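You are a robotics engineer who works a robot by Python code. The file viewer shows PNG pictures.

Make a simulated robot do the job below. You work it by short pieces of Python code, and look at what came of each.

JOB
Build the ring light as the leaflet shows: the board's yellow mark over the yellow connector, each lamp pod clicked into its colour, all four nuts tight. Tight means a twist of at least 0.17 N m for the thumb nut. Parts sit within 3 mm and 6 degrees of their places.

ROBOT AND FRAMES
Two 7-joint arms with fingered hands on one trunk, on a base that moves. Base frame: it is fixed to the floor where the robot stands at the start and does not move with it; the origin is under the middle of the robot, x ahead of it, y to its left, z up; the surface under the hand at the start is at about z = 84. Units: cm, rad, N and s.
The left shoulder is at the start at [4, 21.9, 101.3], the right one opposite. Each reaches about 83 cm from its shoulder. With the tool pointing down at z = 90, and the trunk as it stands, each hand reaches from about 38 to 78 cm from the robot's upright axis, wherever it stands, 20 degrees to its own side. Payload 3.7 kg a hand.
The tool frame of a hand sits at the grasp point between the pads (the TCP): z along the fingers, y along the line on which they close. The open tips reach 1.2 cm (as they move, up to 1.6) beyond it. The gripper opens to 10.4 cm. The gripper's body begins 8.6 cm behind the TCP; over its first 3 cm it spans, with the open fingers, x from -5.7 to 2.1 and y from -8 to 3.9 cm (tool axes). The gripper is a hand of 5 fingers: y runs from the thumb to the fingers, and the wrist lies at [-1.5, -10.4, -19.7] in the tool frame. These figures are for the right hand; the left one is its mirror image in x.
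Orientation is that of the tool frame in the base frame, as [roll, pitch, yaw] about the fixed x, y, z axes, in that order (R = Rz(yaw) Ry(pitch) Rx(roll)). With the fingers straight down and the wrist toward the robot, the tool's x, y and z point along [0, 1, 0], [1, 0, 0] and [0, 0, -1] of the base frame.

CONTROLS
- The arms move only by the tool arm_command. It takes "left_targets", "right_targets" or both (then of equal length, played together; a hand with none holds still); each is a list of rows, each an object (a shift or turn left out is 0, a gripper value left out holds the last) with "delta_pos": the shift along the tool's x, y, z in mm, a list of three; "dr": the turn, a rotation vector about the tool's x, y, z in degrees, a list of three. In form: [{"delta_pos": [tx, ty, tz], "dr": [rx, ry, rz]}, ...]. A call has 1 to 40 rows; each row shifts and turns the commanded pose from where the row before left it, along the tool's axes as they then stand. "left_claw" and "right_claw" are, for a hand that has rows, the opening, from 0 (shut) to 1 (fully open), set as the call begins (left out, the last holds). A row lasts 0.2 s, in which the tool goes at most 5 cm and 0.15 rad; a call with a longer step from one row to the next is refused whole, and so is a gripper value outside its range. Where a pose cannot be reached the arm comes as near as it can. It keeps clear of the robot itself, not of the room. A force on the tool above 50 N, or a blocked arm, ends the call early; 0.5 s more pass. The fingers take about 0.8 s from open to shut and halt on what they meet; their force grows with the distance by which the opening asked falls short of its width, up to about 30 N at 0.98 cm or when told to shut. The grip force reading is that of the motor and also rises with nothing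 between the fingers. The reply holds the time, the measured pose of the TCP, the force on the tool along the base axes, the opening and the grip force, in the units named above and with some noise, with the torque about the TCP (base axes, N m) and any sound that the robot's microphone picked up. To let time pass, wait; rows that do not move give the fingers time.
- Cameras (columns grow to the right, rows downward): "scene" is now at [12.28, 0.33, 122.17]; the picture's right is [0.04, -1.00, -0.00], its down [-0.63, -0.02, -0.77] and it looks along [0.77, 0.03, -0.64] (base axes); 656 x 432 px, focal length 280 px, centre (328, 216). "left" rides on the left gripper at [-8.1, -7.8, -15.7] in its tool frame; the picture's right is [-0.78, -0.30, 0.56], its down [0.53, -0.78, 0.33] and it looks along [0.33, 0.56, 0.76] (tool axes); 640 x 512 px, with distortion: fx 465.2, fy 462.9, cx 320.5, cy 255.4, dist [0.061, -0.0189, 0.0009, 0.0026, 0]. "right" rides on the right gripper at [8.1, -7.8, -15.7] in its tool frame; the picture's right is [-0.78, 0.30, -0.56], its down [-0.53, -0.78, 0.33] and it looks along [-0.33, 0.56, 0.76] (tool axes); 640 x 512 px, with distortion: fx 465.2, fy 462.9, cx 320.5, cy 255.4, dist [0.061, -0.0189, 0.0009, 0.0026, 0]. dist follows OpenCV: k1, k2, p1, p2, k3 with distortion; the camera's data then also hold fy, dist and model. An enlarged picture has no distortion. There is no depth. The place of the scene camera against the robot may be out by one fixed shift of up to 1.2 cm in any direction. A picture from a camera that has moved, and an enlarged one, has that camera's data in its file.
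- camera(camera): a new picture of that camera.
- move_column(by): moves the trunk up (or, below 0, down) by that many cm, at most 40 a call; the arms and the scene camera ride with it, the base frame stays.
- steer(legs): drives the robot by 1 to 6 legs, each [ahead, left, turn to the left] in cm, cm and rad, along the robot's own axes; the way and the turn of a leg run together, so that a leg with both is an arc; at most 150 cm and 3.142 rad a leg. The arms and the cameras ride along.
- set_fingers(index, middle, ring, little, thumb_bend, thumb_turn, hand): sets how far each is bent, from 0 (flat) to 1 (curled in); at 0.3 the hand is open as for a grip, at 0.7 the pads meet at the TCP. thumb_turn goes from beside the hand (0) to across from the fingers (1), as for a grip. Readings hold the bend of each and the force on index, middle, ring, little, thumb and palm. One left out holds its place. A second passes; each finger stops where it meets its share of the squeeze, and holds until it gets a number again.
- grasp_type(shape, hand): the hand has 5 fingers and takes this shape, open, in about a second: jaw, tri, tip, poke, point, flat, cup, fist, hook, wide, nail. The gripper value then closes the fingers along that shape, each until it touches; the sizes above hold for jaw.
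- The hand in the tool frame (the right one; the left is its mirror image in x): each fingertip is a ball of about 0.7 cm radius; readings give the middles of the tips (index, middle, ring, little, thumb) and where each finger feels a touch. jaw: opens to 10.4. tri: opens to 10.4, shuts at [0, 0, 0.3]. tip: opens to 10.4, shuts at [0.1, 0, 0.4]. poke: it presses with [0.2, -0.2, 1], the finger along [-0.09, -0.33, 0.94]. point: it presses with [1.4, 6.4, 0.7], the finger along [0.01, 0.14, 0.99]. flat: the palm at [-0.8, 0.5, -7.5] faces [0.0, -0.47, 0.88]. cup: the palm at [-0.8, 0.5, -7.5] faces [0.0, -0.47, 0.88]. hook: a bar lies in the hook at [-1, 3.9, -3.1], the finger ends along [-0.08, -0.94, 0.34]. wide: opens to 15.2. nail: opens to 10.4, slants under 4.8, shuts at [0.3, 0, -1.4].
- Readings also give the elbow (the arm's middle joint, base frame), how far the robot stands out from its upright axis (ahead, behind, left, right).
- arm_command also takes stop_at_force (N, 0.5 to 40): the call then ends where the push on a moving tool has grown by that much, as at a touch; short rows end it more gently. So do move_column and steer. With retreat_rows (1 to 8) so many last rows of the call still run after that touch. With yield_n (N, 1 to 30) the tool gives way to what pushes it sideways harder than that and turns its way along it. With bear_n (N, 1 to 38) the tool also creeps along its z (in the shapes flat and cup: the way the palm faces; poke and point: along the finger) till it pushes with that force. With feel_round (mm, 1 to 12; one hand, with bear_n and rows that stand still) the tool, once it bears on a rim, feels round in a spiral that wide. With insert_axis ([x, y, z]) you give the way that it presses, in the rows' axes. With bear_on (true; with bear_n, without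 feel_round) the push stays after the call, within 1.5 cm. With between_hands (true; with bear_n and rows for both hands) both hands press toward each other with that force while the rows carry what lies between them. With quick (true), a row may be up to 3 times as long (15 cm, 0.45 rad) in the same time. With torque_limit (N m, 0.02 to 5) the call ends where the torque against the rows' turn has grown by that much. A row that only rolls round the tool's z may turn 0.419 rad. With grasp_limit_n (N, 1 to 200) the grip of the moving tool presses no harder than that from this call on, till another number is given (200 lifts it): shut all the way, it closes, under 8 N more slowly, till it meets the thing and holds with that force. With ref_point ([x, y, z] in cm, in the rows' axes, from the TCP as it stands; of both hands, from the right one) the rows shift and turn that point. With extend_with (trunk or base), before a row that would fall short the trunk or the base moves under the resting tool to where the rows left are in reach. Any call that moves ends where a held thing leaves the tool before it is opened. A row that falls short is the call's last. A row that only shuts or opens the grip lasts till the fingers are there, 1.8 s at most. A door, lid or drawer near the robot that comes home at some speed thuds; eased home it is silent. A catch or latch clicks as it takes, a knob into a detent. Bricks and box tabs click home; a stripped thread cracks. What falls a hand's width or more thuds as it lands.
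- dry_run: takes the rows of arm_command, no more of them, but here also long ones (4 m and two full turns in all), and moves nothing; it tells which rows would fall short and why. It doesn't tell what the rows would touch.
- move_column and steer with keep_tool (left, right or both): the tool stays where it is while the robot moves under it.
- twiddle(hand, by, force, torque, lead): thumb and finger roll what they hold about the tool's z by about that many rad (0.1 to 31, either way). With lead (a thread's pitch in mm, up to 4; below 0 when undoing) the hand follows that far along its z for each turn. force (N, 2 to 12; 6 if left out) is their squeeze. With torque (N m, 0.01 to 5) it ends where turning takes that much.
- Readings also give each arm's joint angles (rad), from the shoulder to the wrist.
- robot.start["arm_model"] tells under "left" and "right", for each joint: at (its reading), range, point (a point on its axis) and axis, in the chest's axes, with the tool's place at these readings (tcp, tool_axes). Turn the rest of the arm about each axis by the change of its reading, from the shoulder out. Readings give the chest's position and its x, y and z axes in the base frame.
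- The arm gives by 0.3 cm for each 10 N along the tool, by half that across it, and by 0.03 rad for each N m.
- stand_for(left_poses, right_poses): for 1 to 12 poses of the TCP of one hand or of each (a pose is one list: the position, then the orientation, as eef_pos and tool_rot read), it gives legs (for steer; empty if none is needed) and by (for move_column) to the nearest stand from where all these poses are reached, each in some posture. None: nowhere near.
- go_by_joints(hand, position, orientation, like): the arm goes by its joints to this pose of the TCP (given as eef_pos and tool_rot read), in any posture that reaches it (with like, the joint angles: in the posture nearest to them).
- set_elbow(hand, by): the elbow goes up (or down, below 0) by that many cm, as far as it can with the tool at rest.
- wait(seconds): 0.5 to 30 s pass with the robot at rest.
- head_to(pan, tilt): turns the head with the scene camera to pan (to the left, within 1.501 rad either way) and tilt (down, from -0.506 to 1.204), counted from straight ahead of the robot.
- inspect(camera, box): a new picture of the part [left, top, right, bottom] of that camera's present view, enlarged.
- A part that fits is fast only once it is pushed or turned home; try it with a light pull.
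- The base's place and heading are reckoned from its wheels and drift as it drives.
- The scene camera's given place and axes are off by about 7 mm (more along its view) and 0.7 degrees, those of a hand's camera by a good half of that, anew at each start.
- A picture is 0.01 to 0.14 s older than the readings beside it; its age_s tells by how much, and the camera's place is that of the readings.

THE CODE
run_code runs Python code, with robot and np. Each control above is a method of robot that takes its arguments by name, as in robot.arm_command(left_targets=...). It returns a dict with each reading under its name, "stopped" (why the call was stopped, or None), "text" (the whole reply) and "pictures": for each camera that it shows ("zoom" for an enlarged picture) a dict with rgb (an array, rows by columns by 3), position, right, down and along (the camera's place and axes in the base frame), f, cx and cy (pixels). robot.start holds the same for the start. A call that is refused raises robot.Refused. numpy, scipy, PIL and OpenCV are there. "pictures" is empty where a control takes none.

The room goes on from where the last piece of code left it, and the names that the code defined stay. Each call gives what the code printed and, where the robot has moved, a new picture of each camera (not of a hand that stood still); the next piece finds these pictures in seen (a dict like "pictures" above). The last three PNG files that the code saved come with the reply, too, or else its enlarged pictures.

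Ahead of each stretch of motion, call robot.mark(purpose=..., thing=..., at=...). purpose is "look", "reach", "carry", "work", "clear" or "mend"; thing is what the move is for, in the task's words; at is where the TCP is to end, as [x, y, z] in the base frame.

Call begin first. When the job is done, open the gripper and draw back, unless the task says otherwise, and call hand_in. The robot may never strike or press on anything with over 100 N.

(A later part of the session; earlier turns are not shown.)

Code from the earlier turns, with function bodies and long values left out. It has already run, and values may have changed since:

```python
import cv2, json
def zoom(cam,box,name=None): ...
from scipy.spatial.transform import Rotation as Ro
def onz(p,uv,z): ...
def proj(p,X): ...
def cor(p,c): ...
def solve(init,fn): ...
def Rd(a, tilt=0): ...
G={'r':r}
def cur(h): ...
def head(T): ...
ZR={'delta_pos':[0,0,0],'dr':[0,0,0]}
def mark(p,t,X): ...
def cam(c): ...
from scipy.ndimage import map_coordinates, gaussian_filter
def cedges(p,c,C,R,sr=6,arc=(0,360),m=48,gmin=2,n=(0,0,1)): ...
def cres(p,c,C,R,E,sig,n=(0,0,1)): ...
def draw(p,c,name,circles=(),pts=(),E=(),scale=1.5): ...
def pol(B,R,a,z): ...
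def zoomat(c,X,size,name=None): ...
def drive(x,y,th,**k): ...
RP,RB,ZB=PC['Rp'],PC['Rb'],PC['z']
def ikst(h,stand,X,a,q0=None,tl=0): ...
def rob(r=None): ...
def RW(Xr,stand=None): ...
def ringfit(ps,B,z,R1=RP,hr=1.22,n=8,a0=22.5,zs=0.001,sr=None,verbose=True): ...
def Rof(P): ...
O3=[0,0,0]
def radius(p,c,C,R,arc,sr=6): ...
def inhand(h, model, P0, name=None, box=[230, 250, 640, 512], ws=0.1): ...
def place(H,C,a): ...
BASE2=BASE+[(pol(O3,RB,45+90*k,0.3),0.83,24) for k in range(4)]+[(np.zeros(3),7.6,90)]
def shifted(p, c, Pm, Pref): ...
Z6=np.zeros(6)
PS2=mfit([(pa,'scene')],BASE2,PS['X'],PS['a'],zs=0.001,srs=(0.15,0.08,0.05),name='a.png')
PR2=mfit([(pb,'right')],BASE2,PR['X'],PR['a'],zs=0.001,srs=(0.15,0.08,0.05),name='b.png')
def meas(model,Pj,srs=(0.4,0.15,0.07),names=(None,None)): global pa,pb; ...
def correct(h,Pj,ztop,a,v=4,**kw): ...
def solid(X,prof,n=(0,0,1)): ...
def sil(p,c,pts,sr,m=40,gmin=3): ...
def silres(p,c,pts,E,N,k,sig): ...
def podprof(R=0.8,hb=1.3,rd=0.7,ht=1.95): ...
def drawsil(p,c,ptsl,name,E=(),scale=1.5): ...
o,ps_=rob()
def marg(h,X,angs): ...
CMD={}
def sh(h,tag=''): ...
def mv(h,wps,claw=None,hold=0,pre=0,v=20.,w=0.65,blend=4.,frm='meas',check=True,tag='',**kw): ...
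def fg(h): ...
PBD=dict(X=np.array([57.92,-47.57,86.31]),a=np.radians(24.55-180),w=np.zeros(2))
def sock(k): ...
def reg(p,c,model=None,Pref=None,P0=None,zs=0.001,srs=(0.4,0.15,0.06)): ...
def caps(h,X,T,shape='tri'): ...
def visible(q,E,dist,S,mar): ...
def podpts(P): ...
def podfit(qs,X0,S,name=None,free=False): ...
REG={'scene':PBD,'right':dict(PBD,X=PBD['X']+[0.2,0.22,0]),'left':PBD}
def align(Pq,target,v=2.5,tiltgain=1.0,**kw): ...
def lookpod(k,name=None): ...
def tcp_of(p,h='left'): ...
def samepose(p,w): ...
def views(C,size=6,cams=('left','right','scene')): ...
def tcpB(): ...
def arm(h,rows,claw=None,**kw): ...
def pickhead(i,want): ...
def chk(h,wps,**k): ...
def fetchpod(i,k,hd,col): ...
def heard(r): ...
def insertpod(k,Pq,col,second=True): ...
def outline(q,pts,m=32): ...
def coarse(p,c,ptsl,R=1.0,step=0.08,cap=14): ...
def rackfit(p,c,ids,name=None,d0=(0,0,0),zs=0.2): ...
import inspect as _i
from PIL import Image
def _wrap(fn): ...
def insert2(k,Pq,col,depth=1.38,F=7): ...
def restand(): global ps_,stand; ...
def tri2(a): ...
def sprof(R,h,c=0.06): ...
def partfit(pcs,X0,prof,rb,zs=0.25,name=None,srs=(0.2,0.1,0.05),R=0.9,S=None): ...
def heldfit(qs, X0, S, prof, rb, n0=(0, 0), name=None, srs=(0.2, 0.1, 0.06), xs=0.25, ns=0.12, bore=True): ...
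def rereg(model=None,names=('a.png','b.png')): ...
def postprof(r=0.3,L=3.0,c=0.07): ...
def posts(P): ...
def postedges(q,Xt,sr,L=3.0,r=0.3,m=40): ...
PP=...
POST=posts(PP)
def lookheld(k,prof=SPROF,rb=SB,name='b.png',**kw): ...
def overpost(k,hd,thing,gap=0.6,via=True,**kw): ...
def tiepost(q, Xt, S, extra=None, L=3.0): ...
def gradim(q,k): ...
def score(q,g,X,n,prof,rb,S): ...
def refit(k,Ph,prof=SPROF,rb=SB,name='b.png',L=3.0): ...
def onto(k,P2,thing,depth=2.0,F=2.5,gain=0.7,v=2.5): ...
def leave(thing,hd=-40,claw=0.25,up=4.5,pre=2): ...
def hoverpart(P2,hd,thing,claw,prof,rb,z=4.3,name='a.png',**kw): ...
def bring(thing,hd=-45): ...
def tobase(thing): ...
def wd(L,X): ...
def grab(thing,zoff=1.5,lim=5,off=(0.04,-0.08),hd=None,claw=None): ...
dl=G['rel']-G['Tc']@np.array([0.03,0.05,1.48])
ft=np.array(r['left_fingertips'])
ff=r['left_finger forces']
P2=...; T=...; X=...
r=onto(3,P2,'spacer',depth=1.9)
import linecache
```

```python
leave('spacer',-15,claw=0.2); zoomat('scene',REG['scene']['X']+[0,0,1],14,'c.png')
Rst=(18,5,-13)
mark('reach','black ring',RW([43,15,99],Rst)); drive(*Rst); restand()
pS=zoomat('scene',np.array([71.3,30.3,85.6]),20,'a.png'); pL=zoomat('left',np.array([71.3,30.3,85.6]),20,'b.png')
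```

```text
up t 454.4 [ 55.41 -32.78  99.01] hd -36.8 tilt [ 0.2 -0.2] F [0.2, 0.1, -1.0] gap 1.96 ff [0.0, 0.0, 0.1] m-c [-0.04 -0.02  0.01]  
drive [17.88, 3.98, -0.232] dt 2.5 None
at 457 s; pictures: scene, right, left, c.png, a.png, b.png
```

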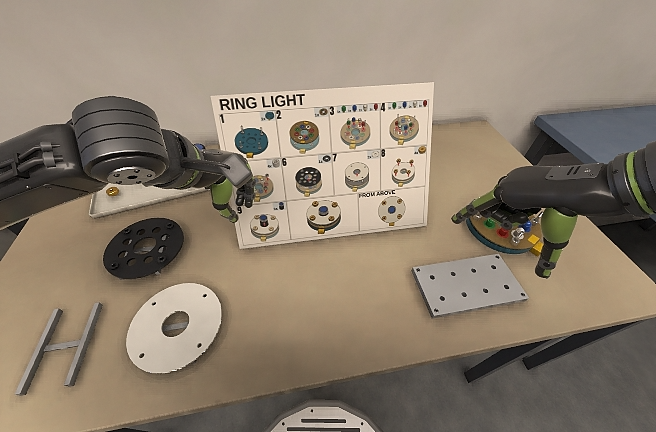

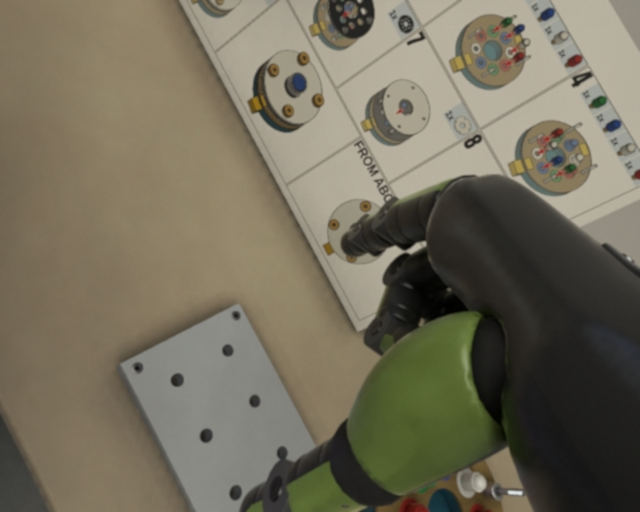

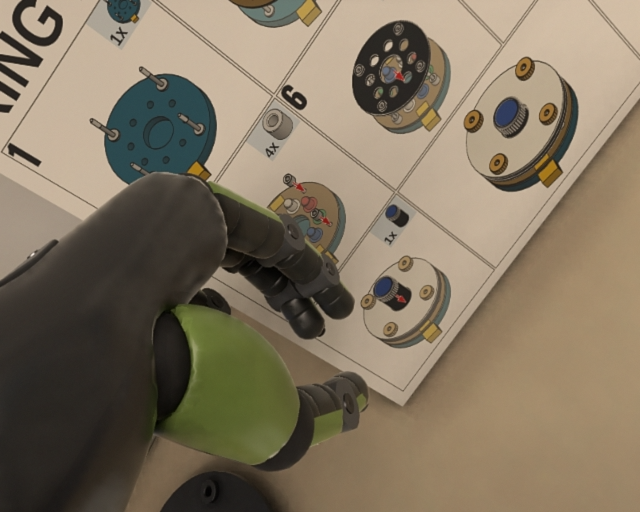

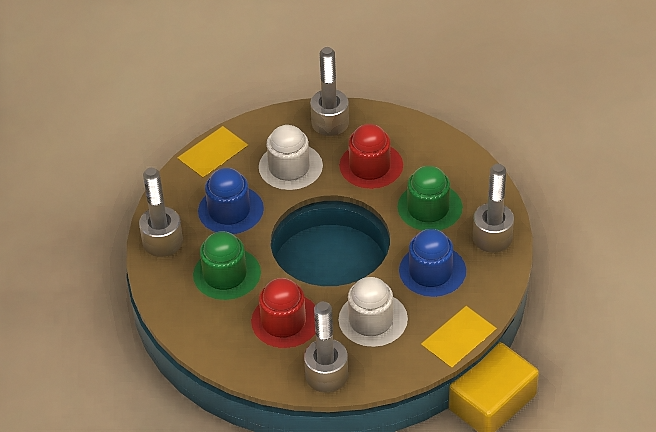

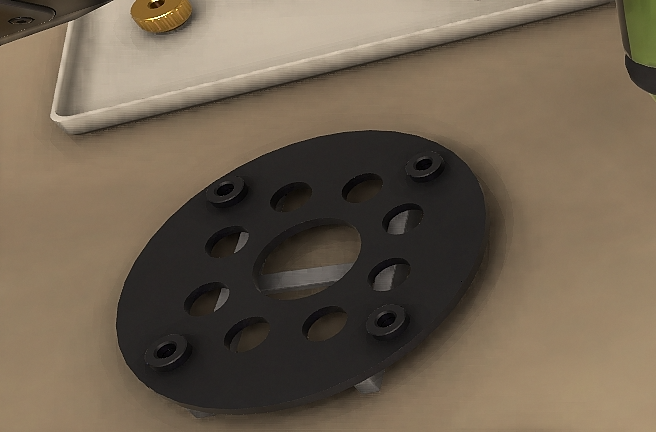

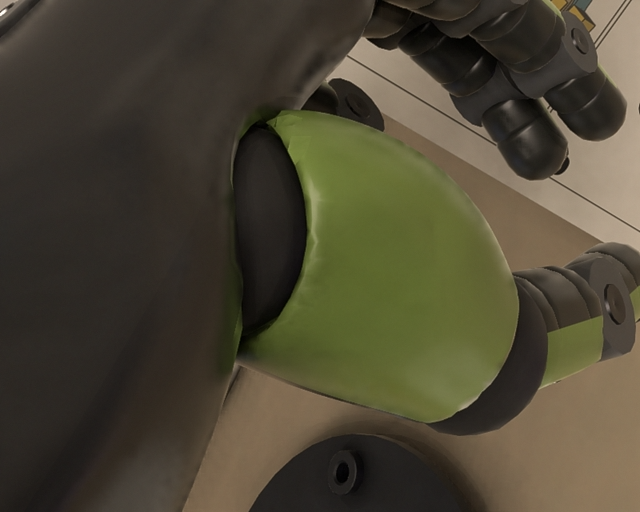

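```python
def pmodel(D):
    M=[(np.zeros(3),D['Ro'],'outer',40),(np.zeros(3),D['Rc'],'hole',16)]
    if D.get('Rp',0)>0: M+=[(pol(O3,RP,22.5+45*k,0),D['Rp'],'hole',8) for k in range(8)]
    if D.get('rh',0)>0: M+=[(pol(O3,6.205,45+90*k,0),D['rh'],'flat',14) for k in range(4)]
    return M
def parcs(q,P,M,t):
    Rm=Rof(P); n=Rm[:,2]; out=[]
    for j,(c,R,kind,m) in enumerate(M):
        v=q['position']-(P['X']+Rm@c); az=np.degrees(np.arctan2(v[1],v[0]))
        if kind=='flat': out.append((j,0,(0,360),m))
        elif kind=='hole': out+=[(j,0,(az-70,az+75),m),(j,1,(az+180-50,az+180+55),m)]
        else: out+=[(j,1,(az-70,az+72),m),(j,0,(az+180-100,az+180+102),m)]
    return out
def pfit(qs,D,P0,free=(),zs=0.5,ws=0.0005,srs=(0.35,0.2,0.1,0.06),names=(),gmin=4,S=None,verbose=True):
    P=dict(X=np.array(P0['X'],float),a=float(P0['a']),w=np.array(P0.get('w',(0,0)),float)); z0=P['X'][2]; w0=P['w'].copy()
    for k in free: P[k]=D[k]
    DD=lambda P:{**D,**{k:P[k] for k in free}}
    for sr in srs:
        Rm=Rof(P); n=Rm[:,2]; M=pmodel(DD(P)); t=DD(P)['t']; ob=[]
        for q in qs:
            k=q['f']/np.linalg.norm(P['X']-q['position'])
            for j,b,arc,m in parcs(q,P,M,t):
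                s_=min(sr,0.6*M[j][1]); E=cedges(q,Z6,P['X']+Rm@M[j][0]-b*t*n,M[j][1],sr=max(2.,s_*k),arc=arc,m=m,n=n,gmin=gmin)
                if S is not None and len(E): E=E[visible(q,E,np.linalg.norm(P['X']-q['position'])+8,S,0.15)]
                if len(E)>1: ob.append((q,j,b,E))
        def f(P):
            Rm=Rof(P); n=Rm[:,2]; d=DD(P); M=pmodel(d)
            return [cres(q,Z6,P['X']+Rm@M[j][0]-b*d['t']*n,M[j][1],E,max(0.02,sr/4),n) for q,j,b,E in ob]+[[(P['X'][2]-z0)/zs],(P['w']-w0)/ws]
        P,sd,s=solve(P,f)
    e=s.fun[:-3]
    if verbose: print('X',np.round(P['X'],2),'a %.2f'%np.degrees(P['a']),'w',np.round(np.degrees(P['w']),1),'inl %d/%d'%((np.abs(e)<1.3).sum(),len(e)),{k:round(float(P[k]),3) for k in free})
    Rm=Rof(P); n=Rm[:,2]; d=DD(P); M=pmodel(d)
    for q,nm in zip(qs,names):
        if nm: draw(dict(q,rgb=(255*(q['rgb']/255.)**0.7).astype(np.uint8)),Z6,nm,[(P['X']+Rm@m[0],m[1],n) for m in M],E=np.concatenate([o[3] for o in ob if o[0] is q]+[np.zeros((0,2))]))
    return P
BK=dict(Ro=7.57,Rc=2.24,Rp=0.88,t=0.3)
qS=cor(pS,'scene'); B=np.array([onz(qS,u,85.9) for u in ((424,164),(226,188),(167,350),(386,318))]); C0=B.mean(0); a0=np.mean([(np.arctan2(*(b-C0)[1::-1])-np.pi/4+np.pi/4)%(np.pi/2)-np.pi/4 for b in B]); print(C0,np.degrees(a0),np.linalg.norm(B-C0,axis=1))
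ang=np.mean([((np.degrees(np.arctan2(*(b-C0)[1::-1]))-45+45)%90)-45 for b in B]); print(ang)
Pk=pfit([qS],BK,dict(X=np.r_[C0[:2]+[0.2,0.1],85.55],a=np.radians(ang)),zs=0.05,free=('Rp','t','Rc','Ro'),names=('a.png',))
```

```text
[69.267 30.897 85.9  ] -1.9706612751477062 [6.207 6.253 6.241 6.192]
-1.9706612751477035
X [68.99 30.75 85.7 ] a -1.94 w [ 0. -0.] inl 202/207 {'Rp': 0.889, 't': -0.013, 'Rc': 2.237, 'Ro': 7.586}
at 457 s; pictures: a.png
```

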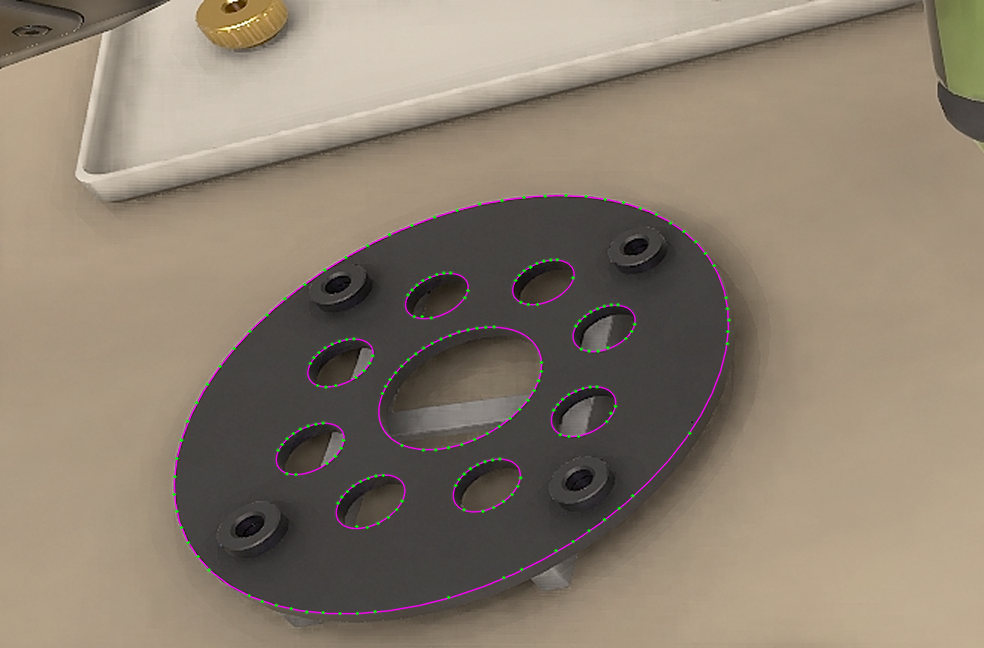

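```python
BK=dict(Ro=7.58,Rc=2.24,Rp=0.889,t=0.0)
hb=np.degrees(Pk['a']); Tg=Rd(hb,6.0); Xh=np.r_[Pk['X'][:2],89.0]+Rd(hb)@[0,4.85,0]
mark('reach','black ring',Xh)
wp=[(Xh+[-2,-1,5],Tg,20,3),(Xh,Tg,10)]; print(chk('left',wp))
mv('left',wp,claw=0.6,frm='cmd',tag='hover',grasp_limit_n=200); fg('left')
p=zoom('left',[300,230,640,512]); Xc,Tc=tcp_of(p); qL=cor(p,'left')
Pk2=pfit([qL],BK,dict(X=Pk['X']-[0,0,0.05],a=Pk['a']),zs=0.3,names=('a.png',),S=caps('left',Xc,Tc)); Image.fromarray(p['rgb']).save('b.png')
print(Tc.T@(Pk2['X']-Xc))
```

```text
[35.7 20.7  3.8 13.1]
hover t 461.2 [73.97 30.51 88.79] hd -2.2 tilt [ 6.1 -0.3] F [-1.1, -0.5, 0.5] gap 6.24 ff [0.0, 0.0, 0.1] m-c [ 0.09 -0.05 -0.15]  
   tips [[-0.84, 3.79, 0.37], [0.83, 3.86, 0.42], [-0.05, -3.84, 0.29]] touch None
X [69.17 30.67 85.7 ] a -1.87 w [-0.  0.] inl 93/94 {}
[-0.035 -4.939  2.691]
at 461 s; pictures: scene, left, a.png, b.png
```

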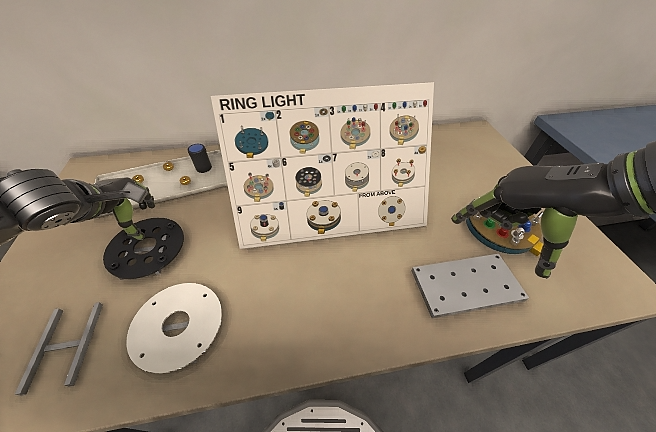

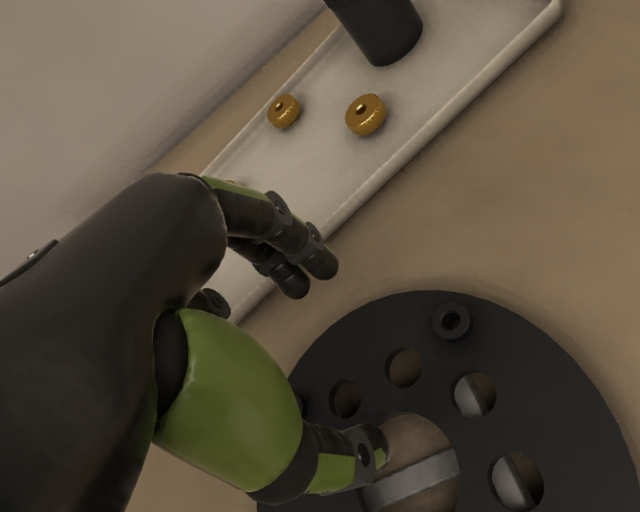

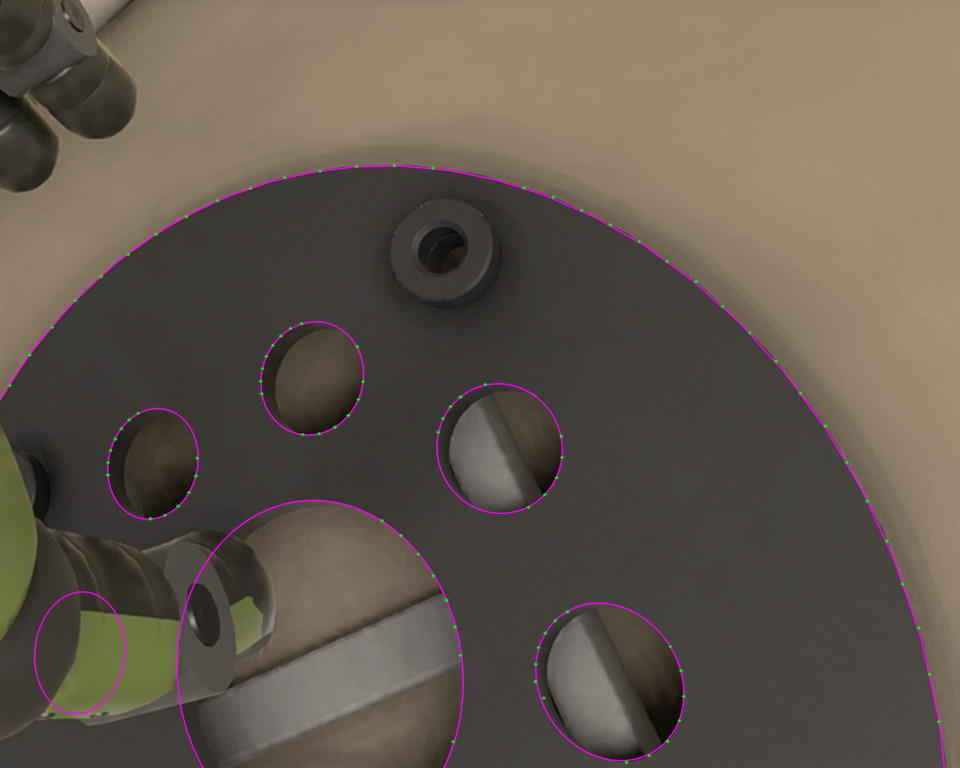

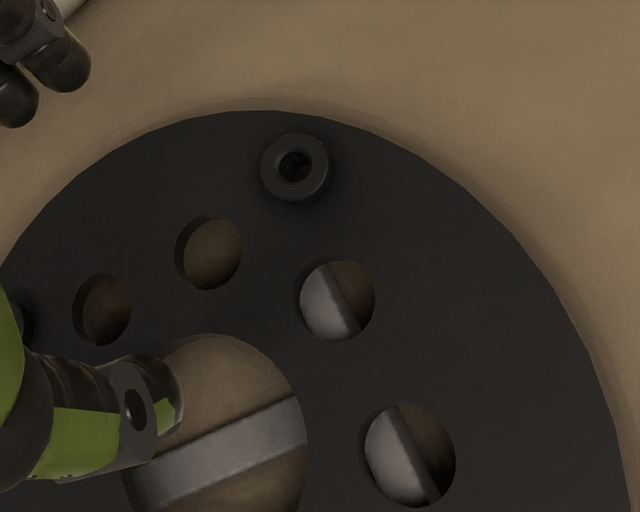

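```python
def plategrip(Pk2,Xc,thing,dz=0.5,lim=6):
    X,T=CMD['left']; hb=head(T); Xg=Pk2['X']+Rd(hb)@[0,1.65,0]-[0,0,dz]-T@[0,-3.2,0.3]; dl=Xg-Xc; print(dl)
    mark('reach',thing,X+dl)
    r=mv('left',[(X+dl+[0,0,1.4],T,7,0.5),(X+dl,T,3.5)],claw=0.56,frm='cmd',check=False,tag='down'); fg('left')
    if max(r['left_finger forces'])>1.5: print('TOUCH'); return False
    r=arm('left',[ZR]*3,claw=0.42,grasp_limit_n=lim); sh('left','grip'); fg('left')
    return min(r['left_finger forces'][i] for i in (0,1,4))>0.5
def inh(D,H,name=None,ws=0.1):
    p=zoom('left',[300,230,640,512]); Xc,Tc=tcp_of(p); Rm=Tc@H['R']; n=Rm[:,2]; w=np.cross([0,0,1],n)[:2]
    P=pfit([cor(p,'left')],D,dict(X=Xc+Tc@H['X'],a=np.arctan2(Rm[1,0],Rm[0,0]),w=w),zs=0.4,ws=ws,names=(name,),S=caps('left',Xc,Tc))
    H=dict(X=Tc.T@(P['X']-Xc),R=Tc.T@Rof(P)); print('  in tool',np.round(H['X'],2),'normal',np.round(np.degrees(H['R'][:2,2]),1)); return H
X0=CMD['left'][0].copy()
ok=plategrip(Pk2,Xc,'black ring')
X,T=CMD['left']; H=dict(X=T.T@(Pk2['X']-(Xc+X-X0)),R=T.T@Rof(Pk2)); H=inh(BK,H,'a.png',ws=0.03)
if ok:
    mark('carry','black ring',X+[0,0,2.5]); mv('left',[(X+[0,0,2.5],T,3.5)],frm='cmd',check=False,tag='lift'); fg('left'); H=inh(BK,H,'a.png')
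zoomat('scene',Pk['X']+[0,0,1.5],20,'b.png')
```

```text
[ 0.157 -0.036 -3.038]
down t 462.2 [74.1  30.59 85.86] hd -2.2 tilt [ 6.  -0.3] F [-0.3, 0.4, -0.3] gap 5.71 ff [0.0, 0.0, 0.1] m-c [ 0.05  0.05 -0.03]  
   tips [[-0.95, 3.6, 0.46], [0.84, 3.59, 0.39], [-0.01, -3.71, 0.21]] touch None
grip t 463.7 [74.1  30.63 85.88] hd -2.2 tilt [ 6.1 -0.3] F [-1.2, 0.0, 0.2] gap 4.95 ff [3.0, 2.5, 5.6] m-c [ 0.03  0.06 -0.  ]  
   tips [[-0.84, 3.07, 0.37], [0.94, 3.1, 0.39], [-0.01, -3.34, 0.29]] touch [[-0.78, 2.59, 0.58], [0.78, 2.69, 0.35], [0.01, -2.75, 0.35]]
X [69.12 30.78 85.72] a -2.02 w [-0.1  0.1] inl 79/79 {}
  in tool [-0.05 -4.98 -0.31] normal [0. 6.]
lift t 465.0 [74.07 30.52 88.4 ] hd -2.1 tilt [ 6.  -0.3] F [0.5, -0.5, -0.7] gap 4.86 ff [3.0, 2.5, 5.5] m-c [ 0.   -0.03  0.01]  
   tips [[-0.84, 3.07, 0.37], [0.94, 3.1, 0.39], [-0.01, -3.34, 0.29]] touch [[-0.77, 2.58, 0.46], [0.79, 2.65, 0.52], [-0.02, -2.73, 0.25]]
X [69.11 30.65 88.16] a -1.75 w [-3.2 -0.4] inl 77/77 {}
  in tool [-0.07 -5.01 -0.23] normal [3.  5.4]
at 467 s; pictures: scene, left, a.png, b.png
```

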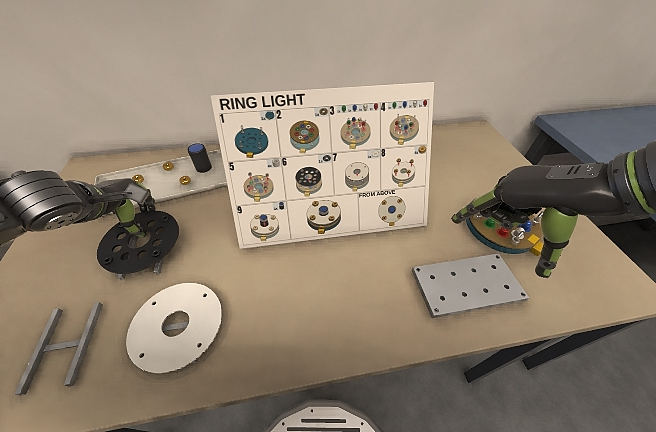

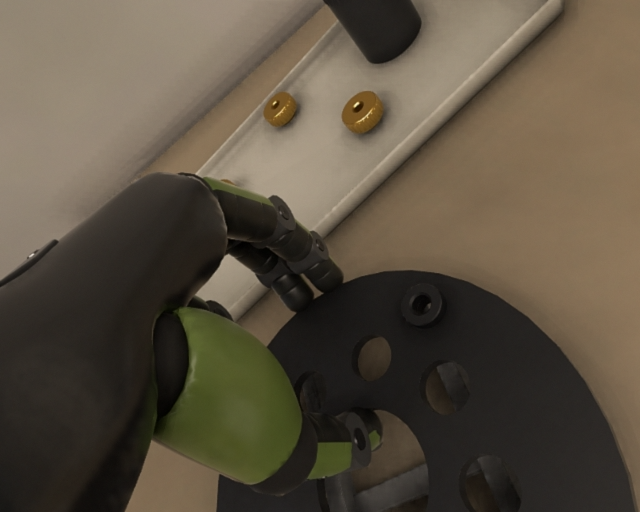

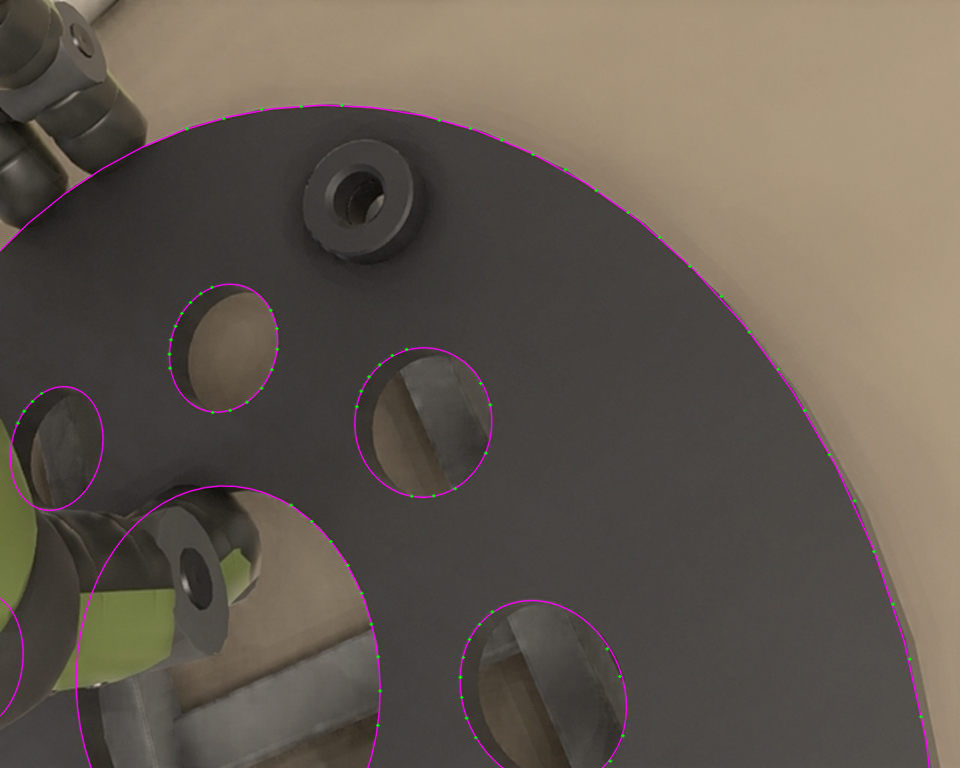

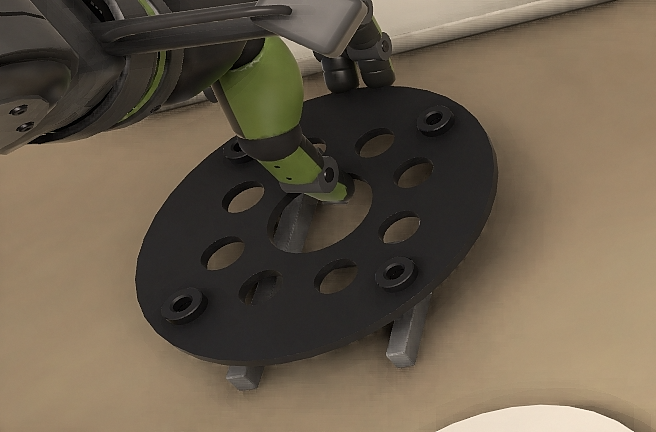

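```python
def dstand(rel=(51,-0.3)):
    C=(REG['scene']['X']+REG['right']['X'])/2; th=-21.8+np.degrees(REG['scene']['a']-PBD['a'])
    o=C-Ro.from_euler('z',th,degrees=True).as_matrix()@np.r_[rel,0]; return (o[0],o[1],th)
Dst=dstand(); print(Dst)
X,T=CMD['left']; Xc_=RW([42,14,97]); Tc_=Rd(ps_-42,6)
mark('carry','black ring',RW([42,14,97],Dst))
wp=[(X+[-2,0,4],T,10,3),(Xc_,Tc_,18)]; print(chk('left',wp))
mv('left',wp,frm='cmd',tag='carry',grasp_limit_n=5); fg('left')
drive(*Dst); restand(); fg('left'); H=inh(BK,H,'c.png'); QS=rereg()
```

```text
(np.float64(11.35443861196137), np.float64(-28.683733463669018), np.float64(-20.441163962611668))
[37.6 19.3  3.2 13.2]
carry t 469.9 [62.    7.98 97.  ] hd -55.0 tilt [ 3.4 -4.9] F [-0.1, 0.1, -0.5] gap 4.77 ff [2.3, 2.5, 4.7] m-c [ 0.01  0.01 -0.  ]  
   tips [[-0.91, 3.14, 0.39], [0.94, 3.1, 0.39], [-0.01, -3.34, 0.29]] touch [[-0.8, 2.63, 0.51], [0.9, 2.61, 0.54], [0.04, -2.72, 0.45]]
drive [11.18, -28.11, -0.349] dt 2.7 None
   tips [[-0.91, 3.14, 0.39], [0.94, 3.1, 0.39], [-0.01, -3.34, 0.29]] touch [[-0.77, 2.58, 0.5], [0.79, 2.55, 0.51], [0.0, -2.8, 0.35]]
X [ 53.17 -25.13  96.42] a -63.26 w [-3.5  4.6] inl 40/47 {}
  in tool [-0.1  -5.15  0.1 ] normal [5.6 4.9]
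X [ 58.69 -46.7   86.31] a -153.99 w [0. 0.] inl 153/169
X [ 58.89 -46.51  86.31] a -154.05 w [ 0.  -0.1] inl 114/162
at 475 s; pictures: scene, right, left, c.png, a.png, b.png
```

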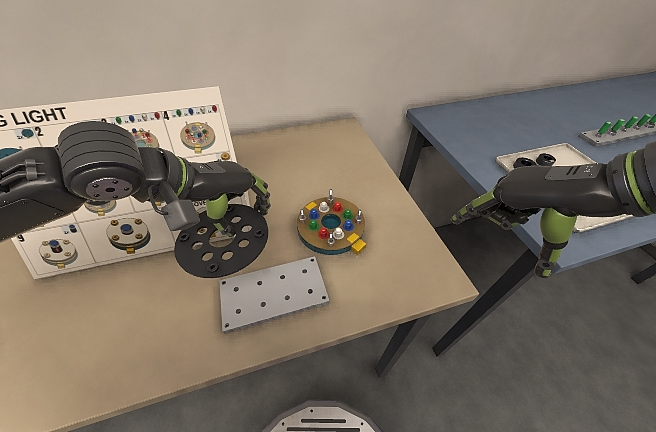

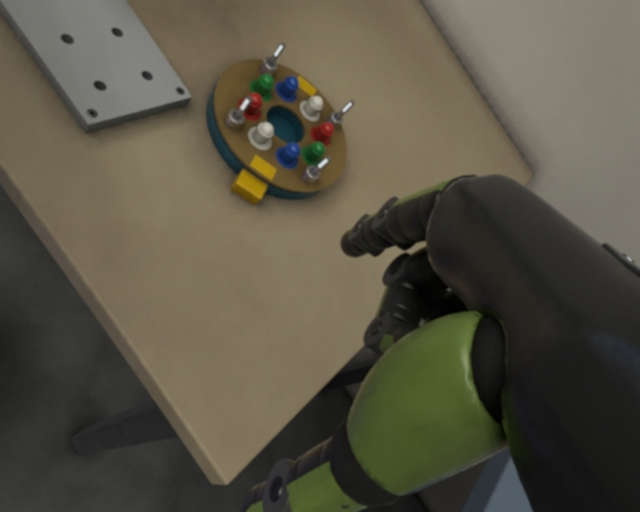

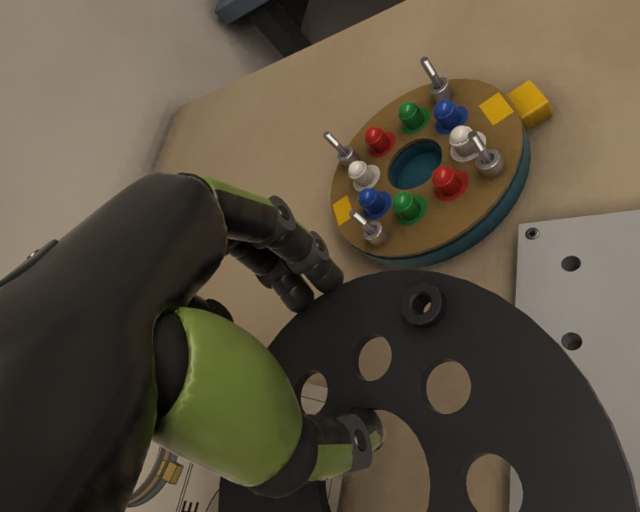

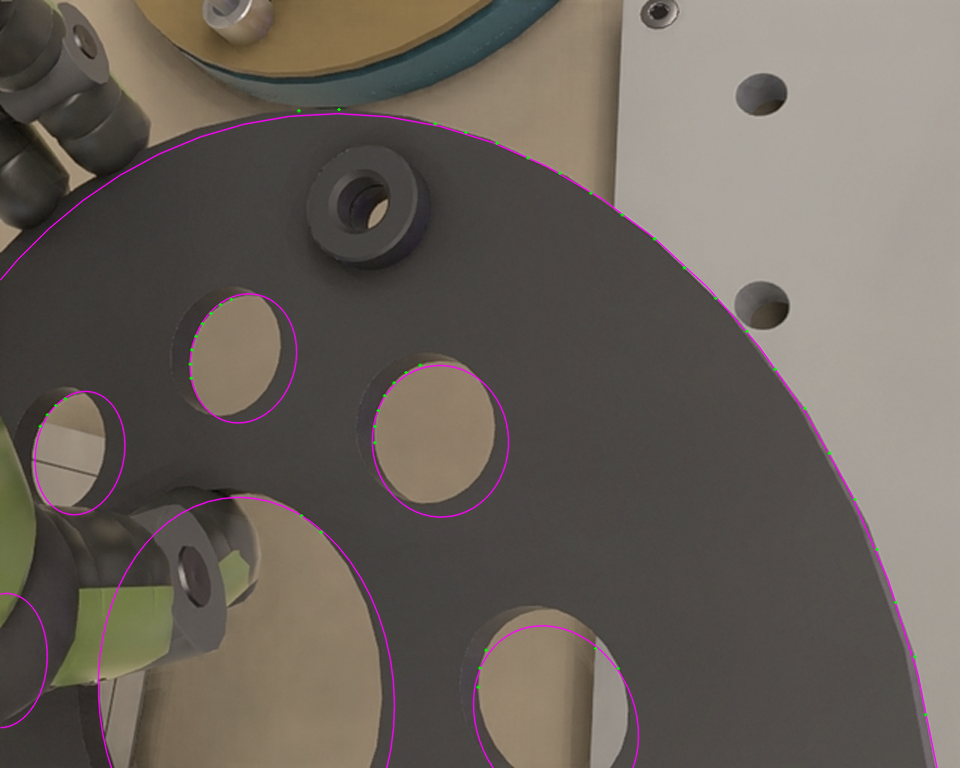

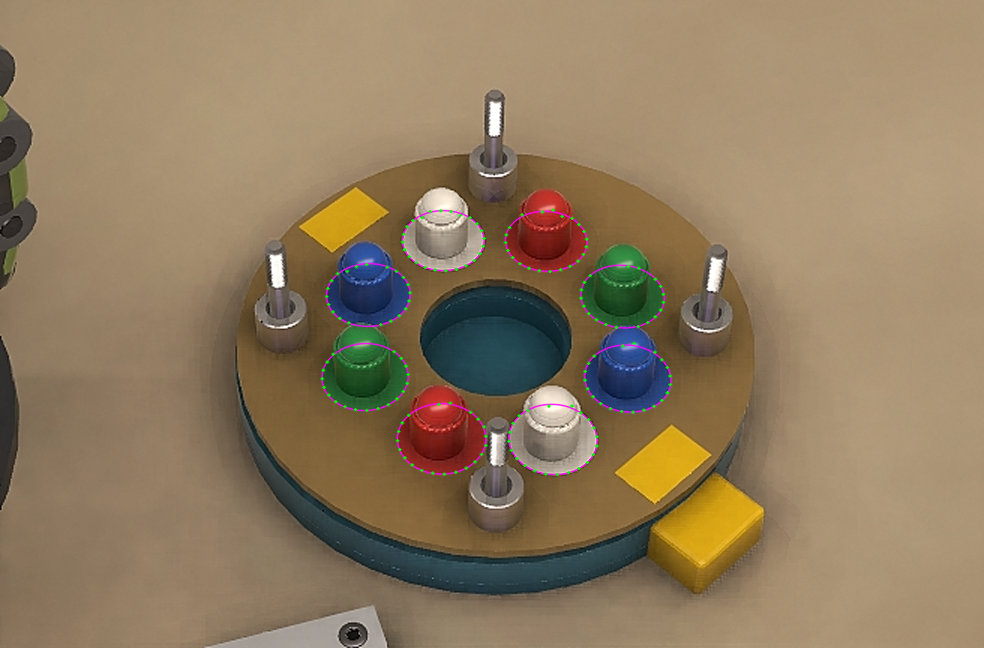

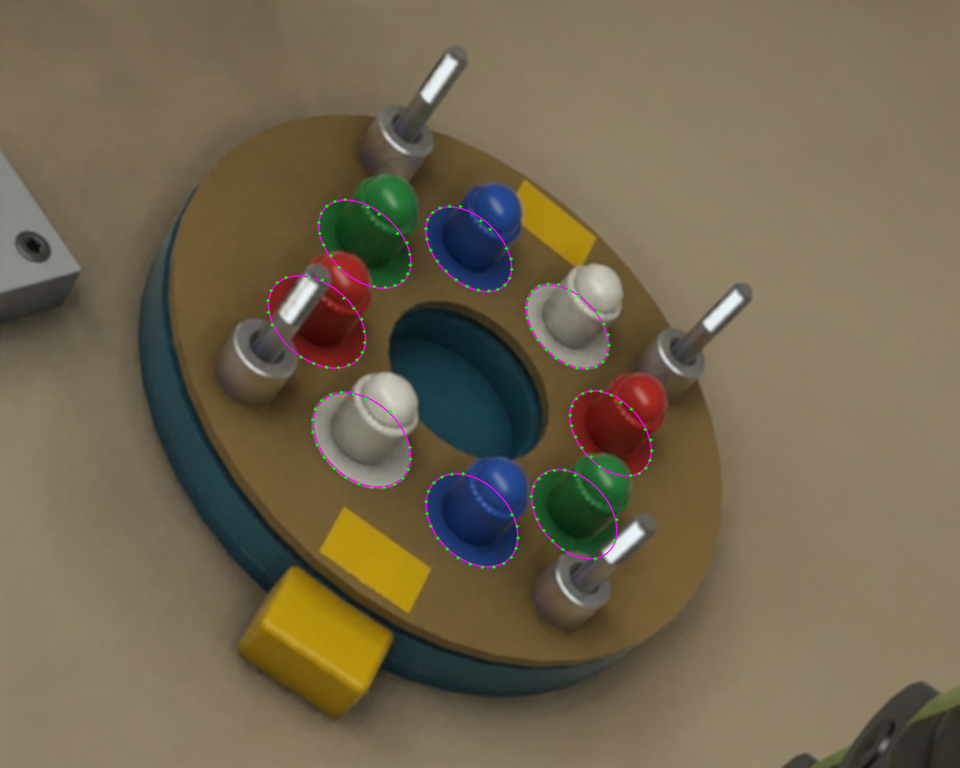

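```python
def boxat(c,X,size):
    p=cam(c); q=cor(p,c); u=proj(q,X)[0]; d=(np.array(X)-q['position'])@q['along']; H_,W_=p['rgb'].shape[:2]
    hh=min(max(size/2*p['f']/d,H_/12),H_/2); ww=min(hh*W_/H_,W_/2)
    u=np.array([np.clip(u[0],ww,W_-ww),np.clip(u[1],hh,H_-hh)]); return [int(v) for v in (u[0]-ww,u[1]-hh,u[0]+ww,u[1]+hh)]
REF={}
def conn(P=None):
    P=P or PBD; return np.r_[P['X'][:2]+8.6*np.array([np.cos(P['a']),np.sin(P['a'])]),85.0]
def setref(regf,size=(18,21)):
    for c,s in zip(('scene','right'),size):
        box=boxat(c,REG[c]['X']+[0,0,1.8],s); w=zoom(c,box); Pm=regf(w,c); REG[c]=Pm; REF[c]=dict(box=box,q=shifted(w,c,Pm,PBD))
def refview(c):
    R_=REF[c]; w=zoom(c,R_['box']); q=dict(R_['q']); u=proj(q,conn())[0]; k=q['f']/np.linalg.norm(conn()-q['position']); r_=int(1.9*k); H_,W_=w['rgb'].shape[:2]
    x0,y0=int(max(u[0]-r_,0)),int(max(u[1]-r_*0.6,0)); sl=(slice(y0,min(int(u[1]+r_),H_)),slice(x0,min(int(u[0]+r_),W_)))
    ch=lambda im:gaussian_filter(np.clip(im[...,0].astype(np.float32)-im[...,2]-50,0,None),1.2)
    Wm=np.eye(2,3,dtype=np.float32)
    try: cc,Wm=cv2.findTransformECC(ch(q['rgb'][sl]),ch(w['rgb'][sl]),Wm,cv2.MOTION_TRANSLATION,(3,60,1e-5),None,1)
    except cv2.error: cc=0
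    d=Wm[:,2] if cc>0.9 else np.zeros(2); print('  ref',c,'cc %.3f'%cc,'shift cm',np.round(Wm[:,2]/k,3),end='')
    q['rgb']=w['rgb']; q['cx']=q['cx']+d[0]; q['cy']=q['cy']+d[1]; return q
setref(lambda w,c:reg(w,c,P0=REG[c]))
qa,qb=refview('scene'),refview('right'); print()
PPn=dict(X=PP['X'].copy(),a=PP['a'])
for sr in (0.1,0.05):
    ob=[(q,j,*postedges(q,Xt,sr,L=2.0,r=0.285)) for q in (qa,qb) for j,Xt in enumerate(posts(dict(PPn,RB=6.205)))]
    PPn,sd,s=solve(PPn,lambda P:[silres(q,Z6,solid(posts(dict(P,RB=6.205))[j],postprof(0.285,2.0)),E,N,k,0.025) for q,j,E,N,k in ob])
print(PPn,np.degrees(PPn['a']))
p=zoom('left',[300,230,640,512]); Xc,Tc=tcp_of(p); H=dict(X=np.array([-0.07,-5.01,-0.2]),R=Tc.T@Rof(dict(a=np.radians(-62),w=np.radians([-3,3]))))
Rm=Tc@H['R']; Pj=pfit([cor(p,'left')],dict(BK,t=0.4),dict(X=Xc+Tc@H['X'],a=np.radians(-62),w=np.radians([-3,3])),free=('t',),zs=0.4,ws=0.1,names=('a.png',),S=caps('left',Xc,Tc))
H=dict(X=Tc.T@(Pj['X']-Xc),R=Tc.T@Rof(Pj)); print(H['X'],np.degrees(H['R'][:2,2]))
```

```text
ref scene cc 1.000 shift cm [-0.001 -0.   ]  ref right cc 1.000 shift cm [-0.003  0.001]
{'X': array([ 57.914, -47.509,  90.152]), 'a': np.float64(-2.7137214191865695)} -155.48478409364253
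X [ 53.3  -25.21  96.62] a -61.42 w [-2.   2.3] inl 83/87 {'t': 0.452}
[-0.088 -5.027 -0.147] [3.037 5.233]
at 479 s; pictures: a.png
```

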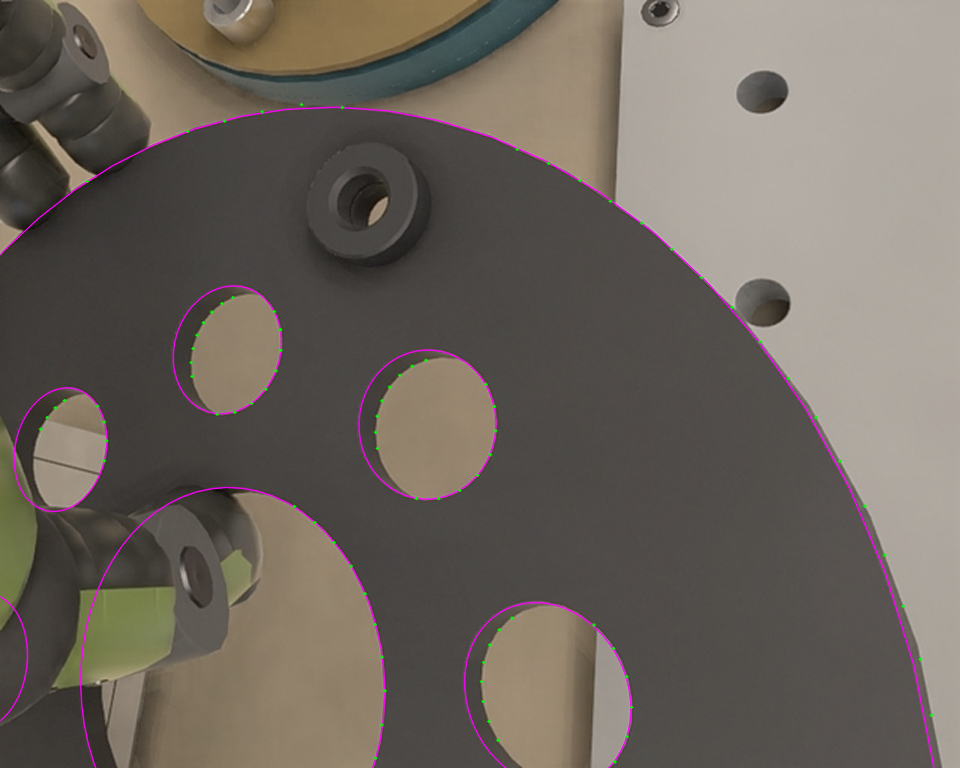

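```python
BK['t']=0.44; PP['X'][:2]=(PP['X'][:2]+PPn['X'][:2]*2)/3; POST=posts(PP)
def B2W():
    C=(REG['scene']['X']+REG['right']['X'])/2; da=(REG['scene']['a']+REG['right']['a'])/2-PBD['a']; return C,Ro.from_euler('z',da).as_matrix(),da
def overbase(H,ztop,thing):
    C,Rz,da=B2W(); Ct=C+Rz@(np.r_[PP['X'][:2],ztop]-PBD['X']); Xp,Tp=place(H,Ct,PP['a']+np.pi/2+da); print(np.round(Xp,1),head(Tp))
    mark('carry',thing,Xp); wp=[(Xp+[0,1,2.5],Tp,18,2),(Xp,Tp,6)]; chk('left',wp)
    mv('left',wp,frm='cmd',tag='over'); fg('left')
    return dict(X=np.r_[PP['X'][:2],ztop],a=PP['a']+np.pi/2,w=np.zeros(2))
def pmeas(D,Pj,names=('a.png','b.png'),srs=(0.45,0.25,0.12,0.06),**kw):
    qs=[refview('scene'),refview('right')]; print(); C,Rz,da=B2W(); X,T=cur('left'); S=caps('left',PBD['X']+Rz.T@(X-C),Rz.T@T)
    P=pfit(qs,D,Pj,zs=0.4,ws=0.08,srs=srs,names=names,S=S,**kw); G['qs']=qs
    print('  offset',np.round(P['X']-PP['X'],2),'angle %.2f'%((np.degrees(P['a']-PP['a'])+45)%90-45)); return P
Pj=overbase(H,91.25,'black ring'); Pj=pmeas(BK,Pj)
```

```text
[ 61.  -51.   91.6] -64.80597685970356
over t 483.0 [ 61.13 -50.93  91.58] hd -64.9 tilt [ 5.1 -3.4] F [-0.2, -0.3, -0.6] gap 4.8 ff [2.2, 2.1, 4.2] m-c [0.08 0.07 0.01]  
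   tips [[-0.91, 3.14, 0.39], [0.94, 3.1, 0.39], [0.14, -3.32, 0.23]] touch [[-0.71, 2.48, 0.42], [0.78, 2.54, 0.59], [0.16, -2.7, 0.45]]
  ref scene cc 0.999 shift cm [-0.085  0.01 ]  ref right cc 0.999 shift cm [-0.021 -0.064]
X [ 58.77 -47.52  90.52] a -64.54 w [-0.5 -2.9] inl 41/87 {}
  offset [ 0.84 -0.02  0.4 ] angle 1.05
at 483 s; pictures: scene, left, a.png, b.png
```

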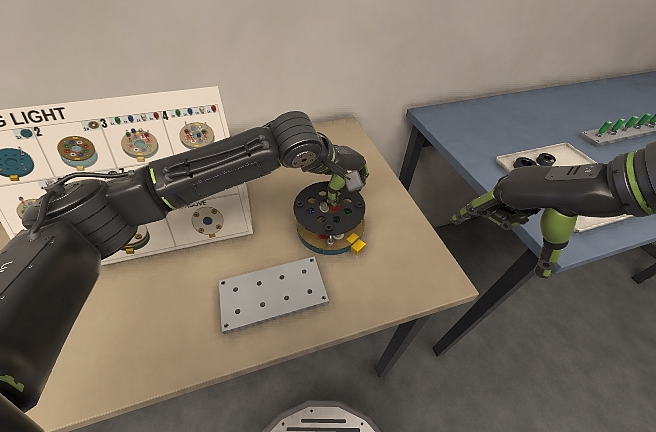

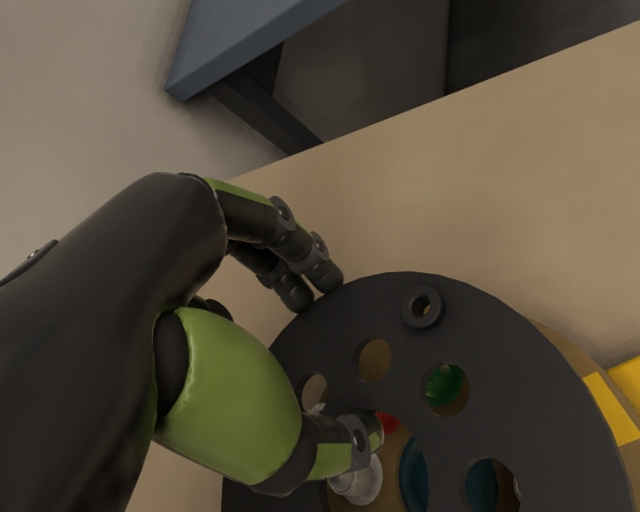

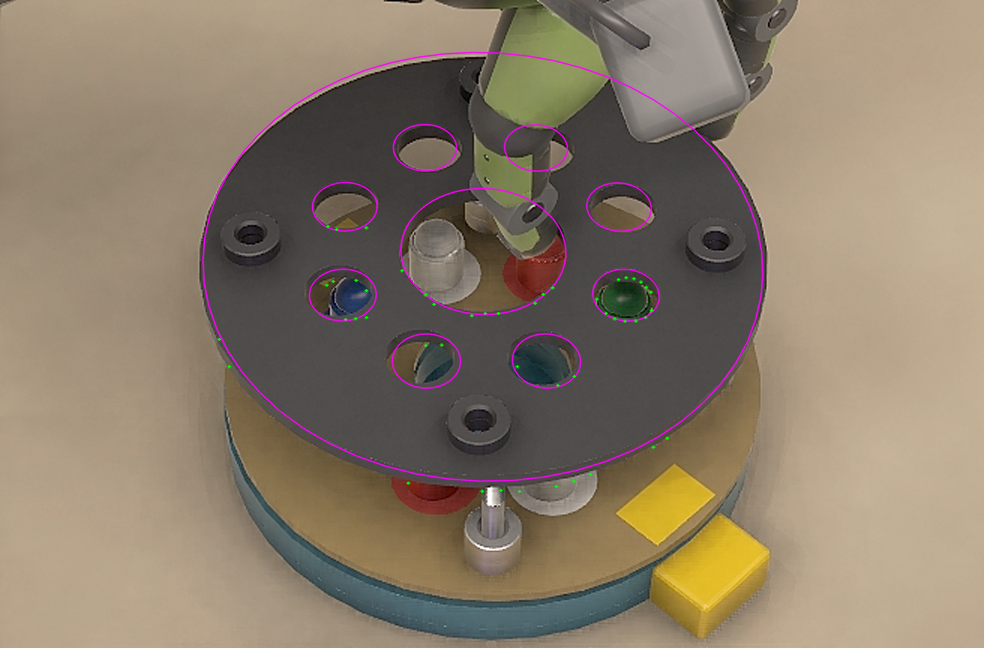

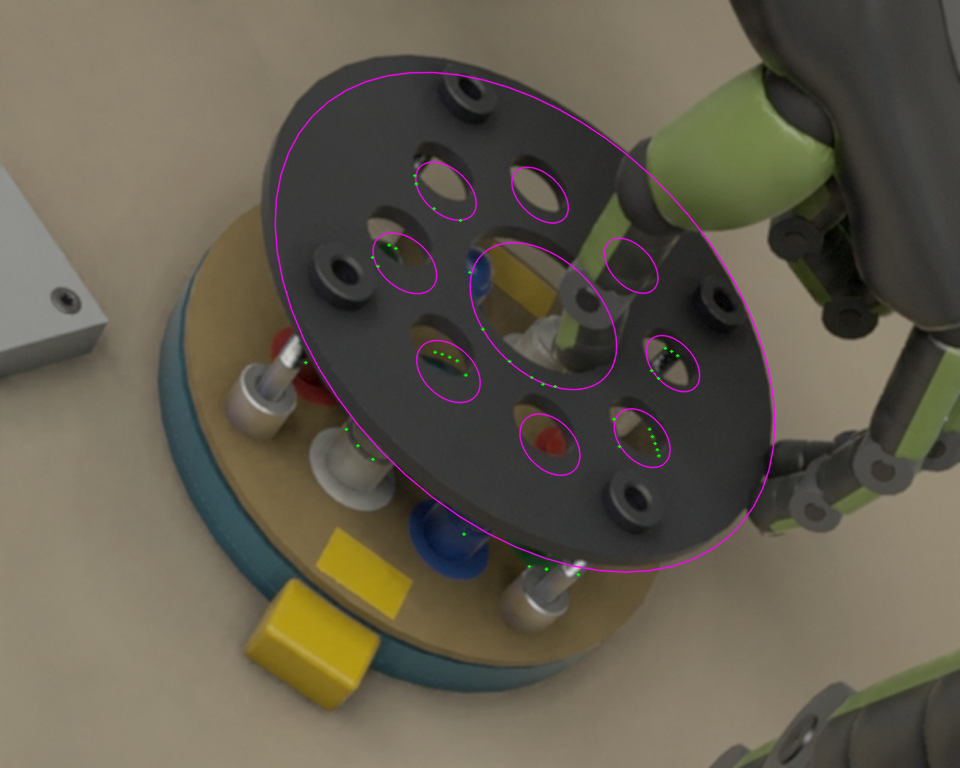

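```python
def darkness(q):
    I=gaussian_filter(q['rgb'].astype(np.float32),(0.7,0.7,0)); mx,mn=I.max(2),I.min(2)
    m=np.clip(np.maximum(mx-58,0)*0.8+2.5*np.maximum(mx-mn-7,0),0,45)
    return dict(q,rgb=np.repeat((m*5).astype(np.uint8)[...,None],3,2),raw=q['rgb'])
def pmeas(D,Pj,names=('a.png','b.png'),srs=(0.3,0.18,0.1,0.06),filt=None,**kw):
    qs=[refview('scene'),refview('right')]; print(); C,Rz,da=B2W(); X,T=cur('left'); S=caps('left',PBD['X']+Rz.T@(X-C),Rz.T@T); G['qs']=qs
    P=pfit([filt(q) for q in qs] if filt else qs,D,Pj,zs=0.3,ws=0.05,srs=srs,S=S,**kw)
    P=pfit(qs,D,P,zs=0.3,ws=0.05,srs=(0.06,),names=names,S=S,**kw)
    print('  offset',np.round(P['X']-PP['X'],2),'angle %.2f'%((np.degrees(P['a']-PP['a'])+45)%90-45)); return P
Pj=pmeas(BK,dict(X=np.r_[PP['X'][:2],91.25],a=PP['a']+np.pi/2,w=np.zeros(2)),filt=darkness)
```

```text
ref scene cc 0.999 shift cm [-0.087  0.009]  ref right cc 0.999 shift cm [-0.025 -0.064]
X [ 58.19 -47.54  91.02] a -66.34 w [-0.9 -2.3] inl 36/77 {}
X [ 58.19 -47.55  91.01] a -66.48 w [-1.2 -2.2] inl 31/73 {}
  offset [ 0.26 -0.05  0.89] angle -0.90
at 485 s; pictures: a.png, b.png
```

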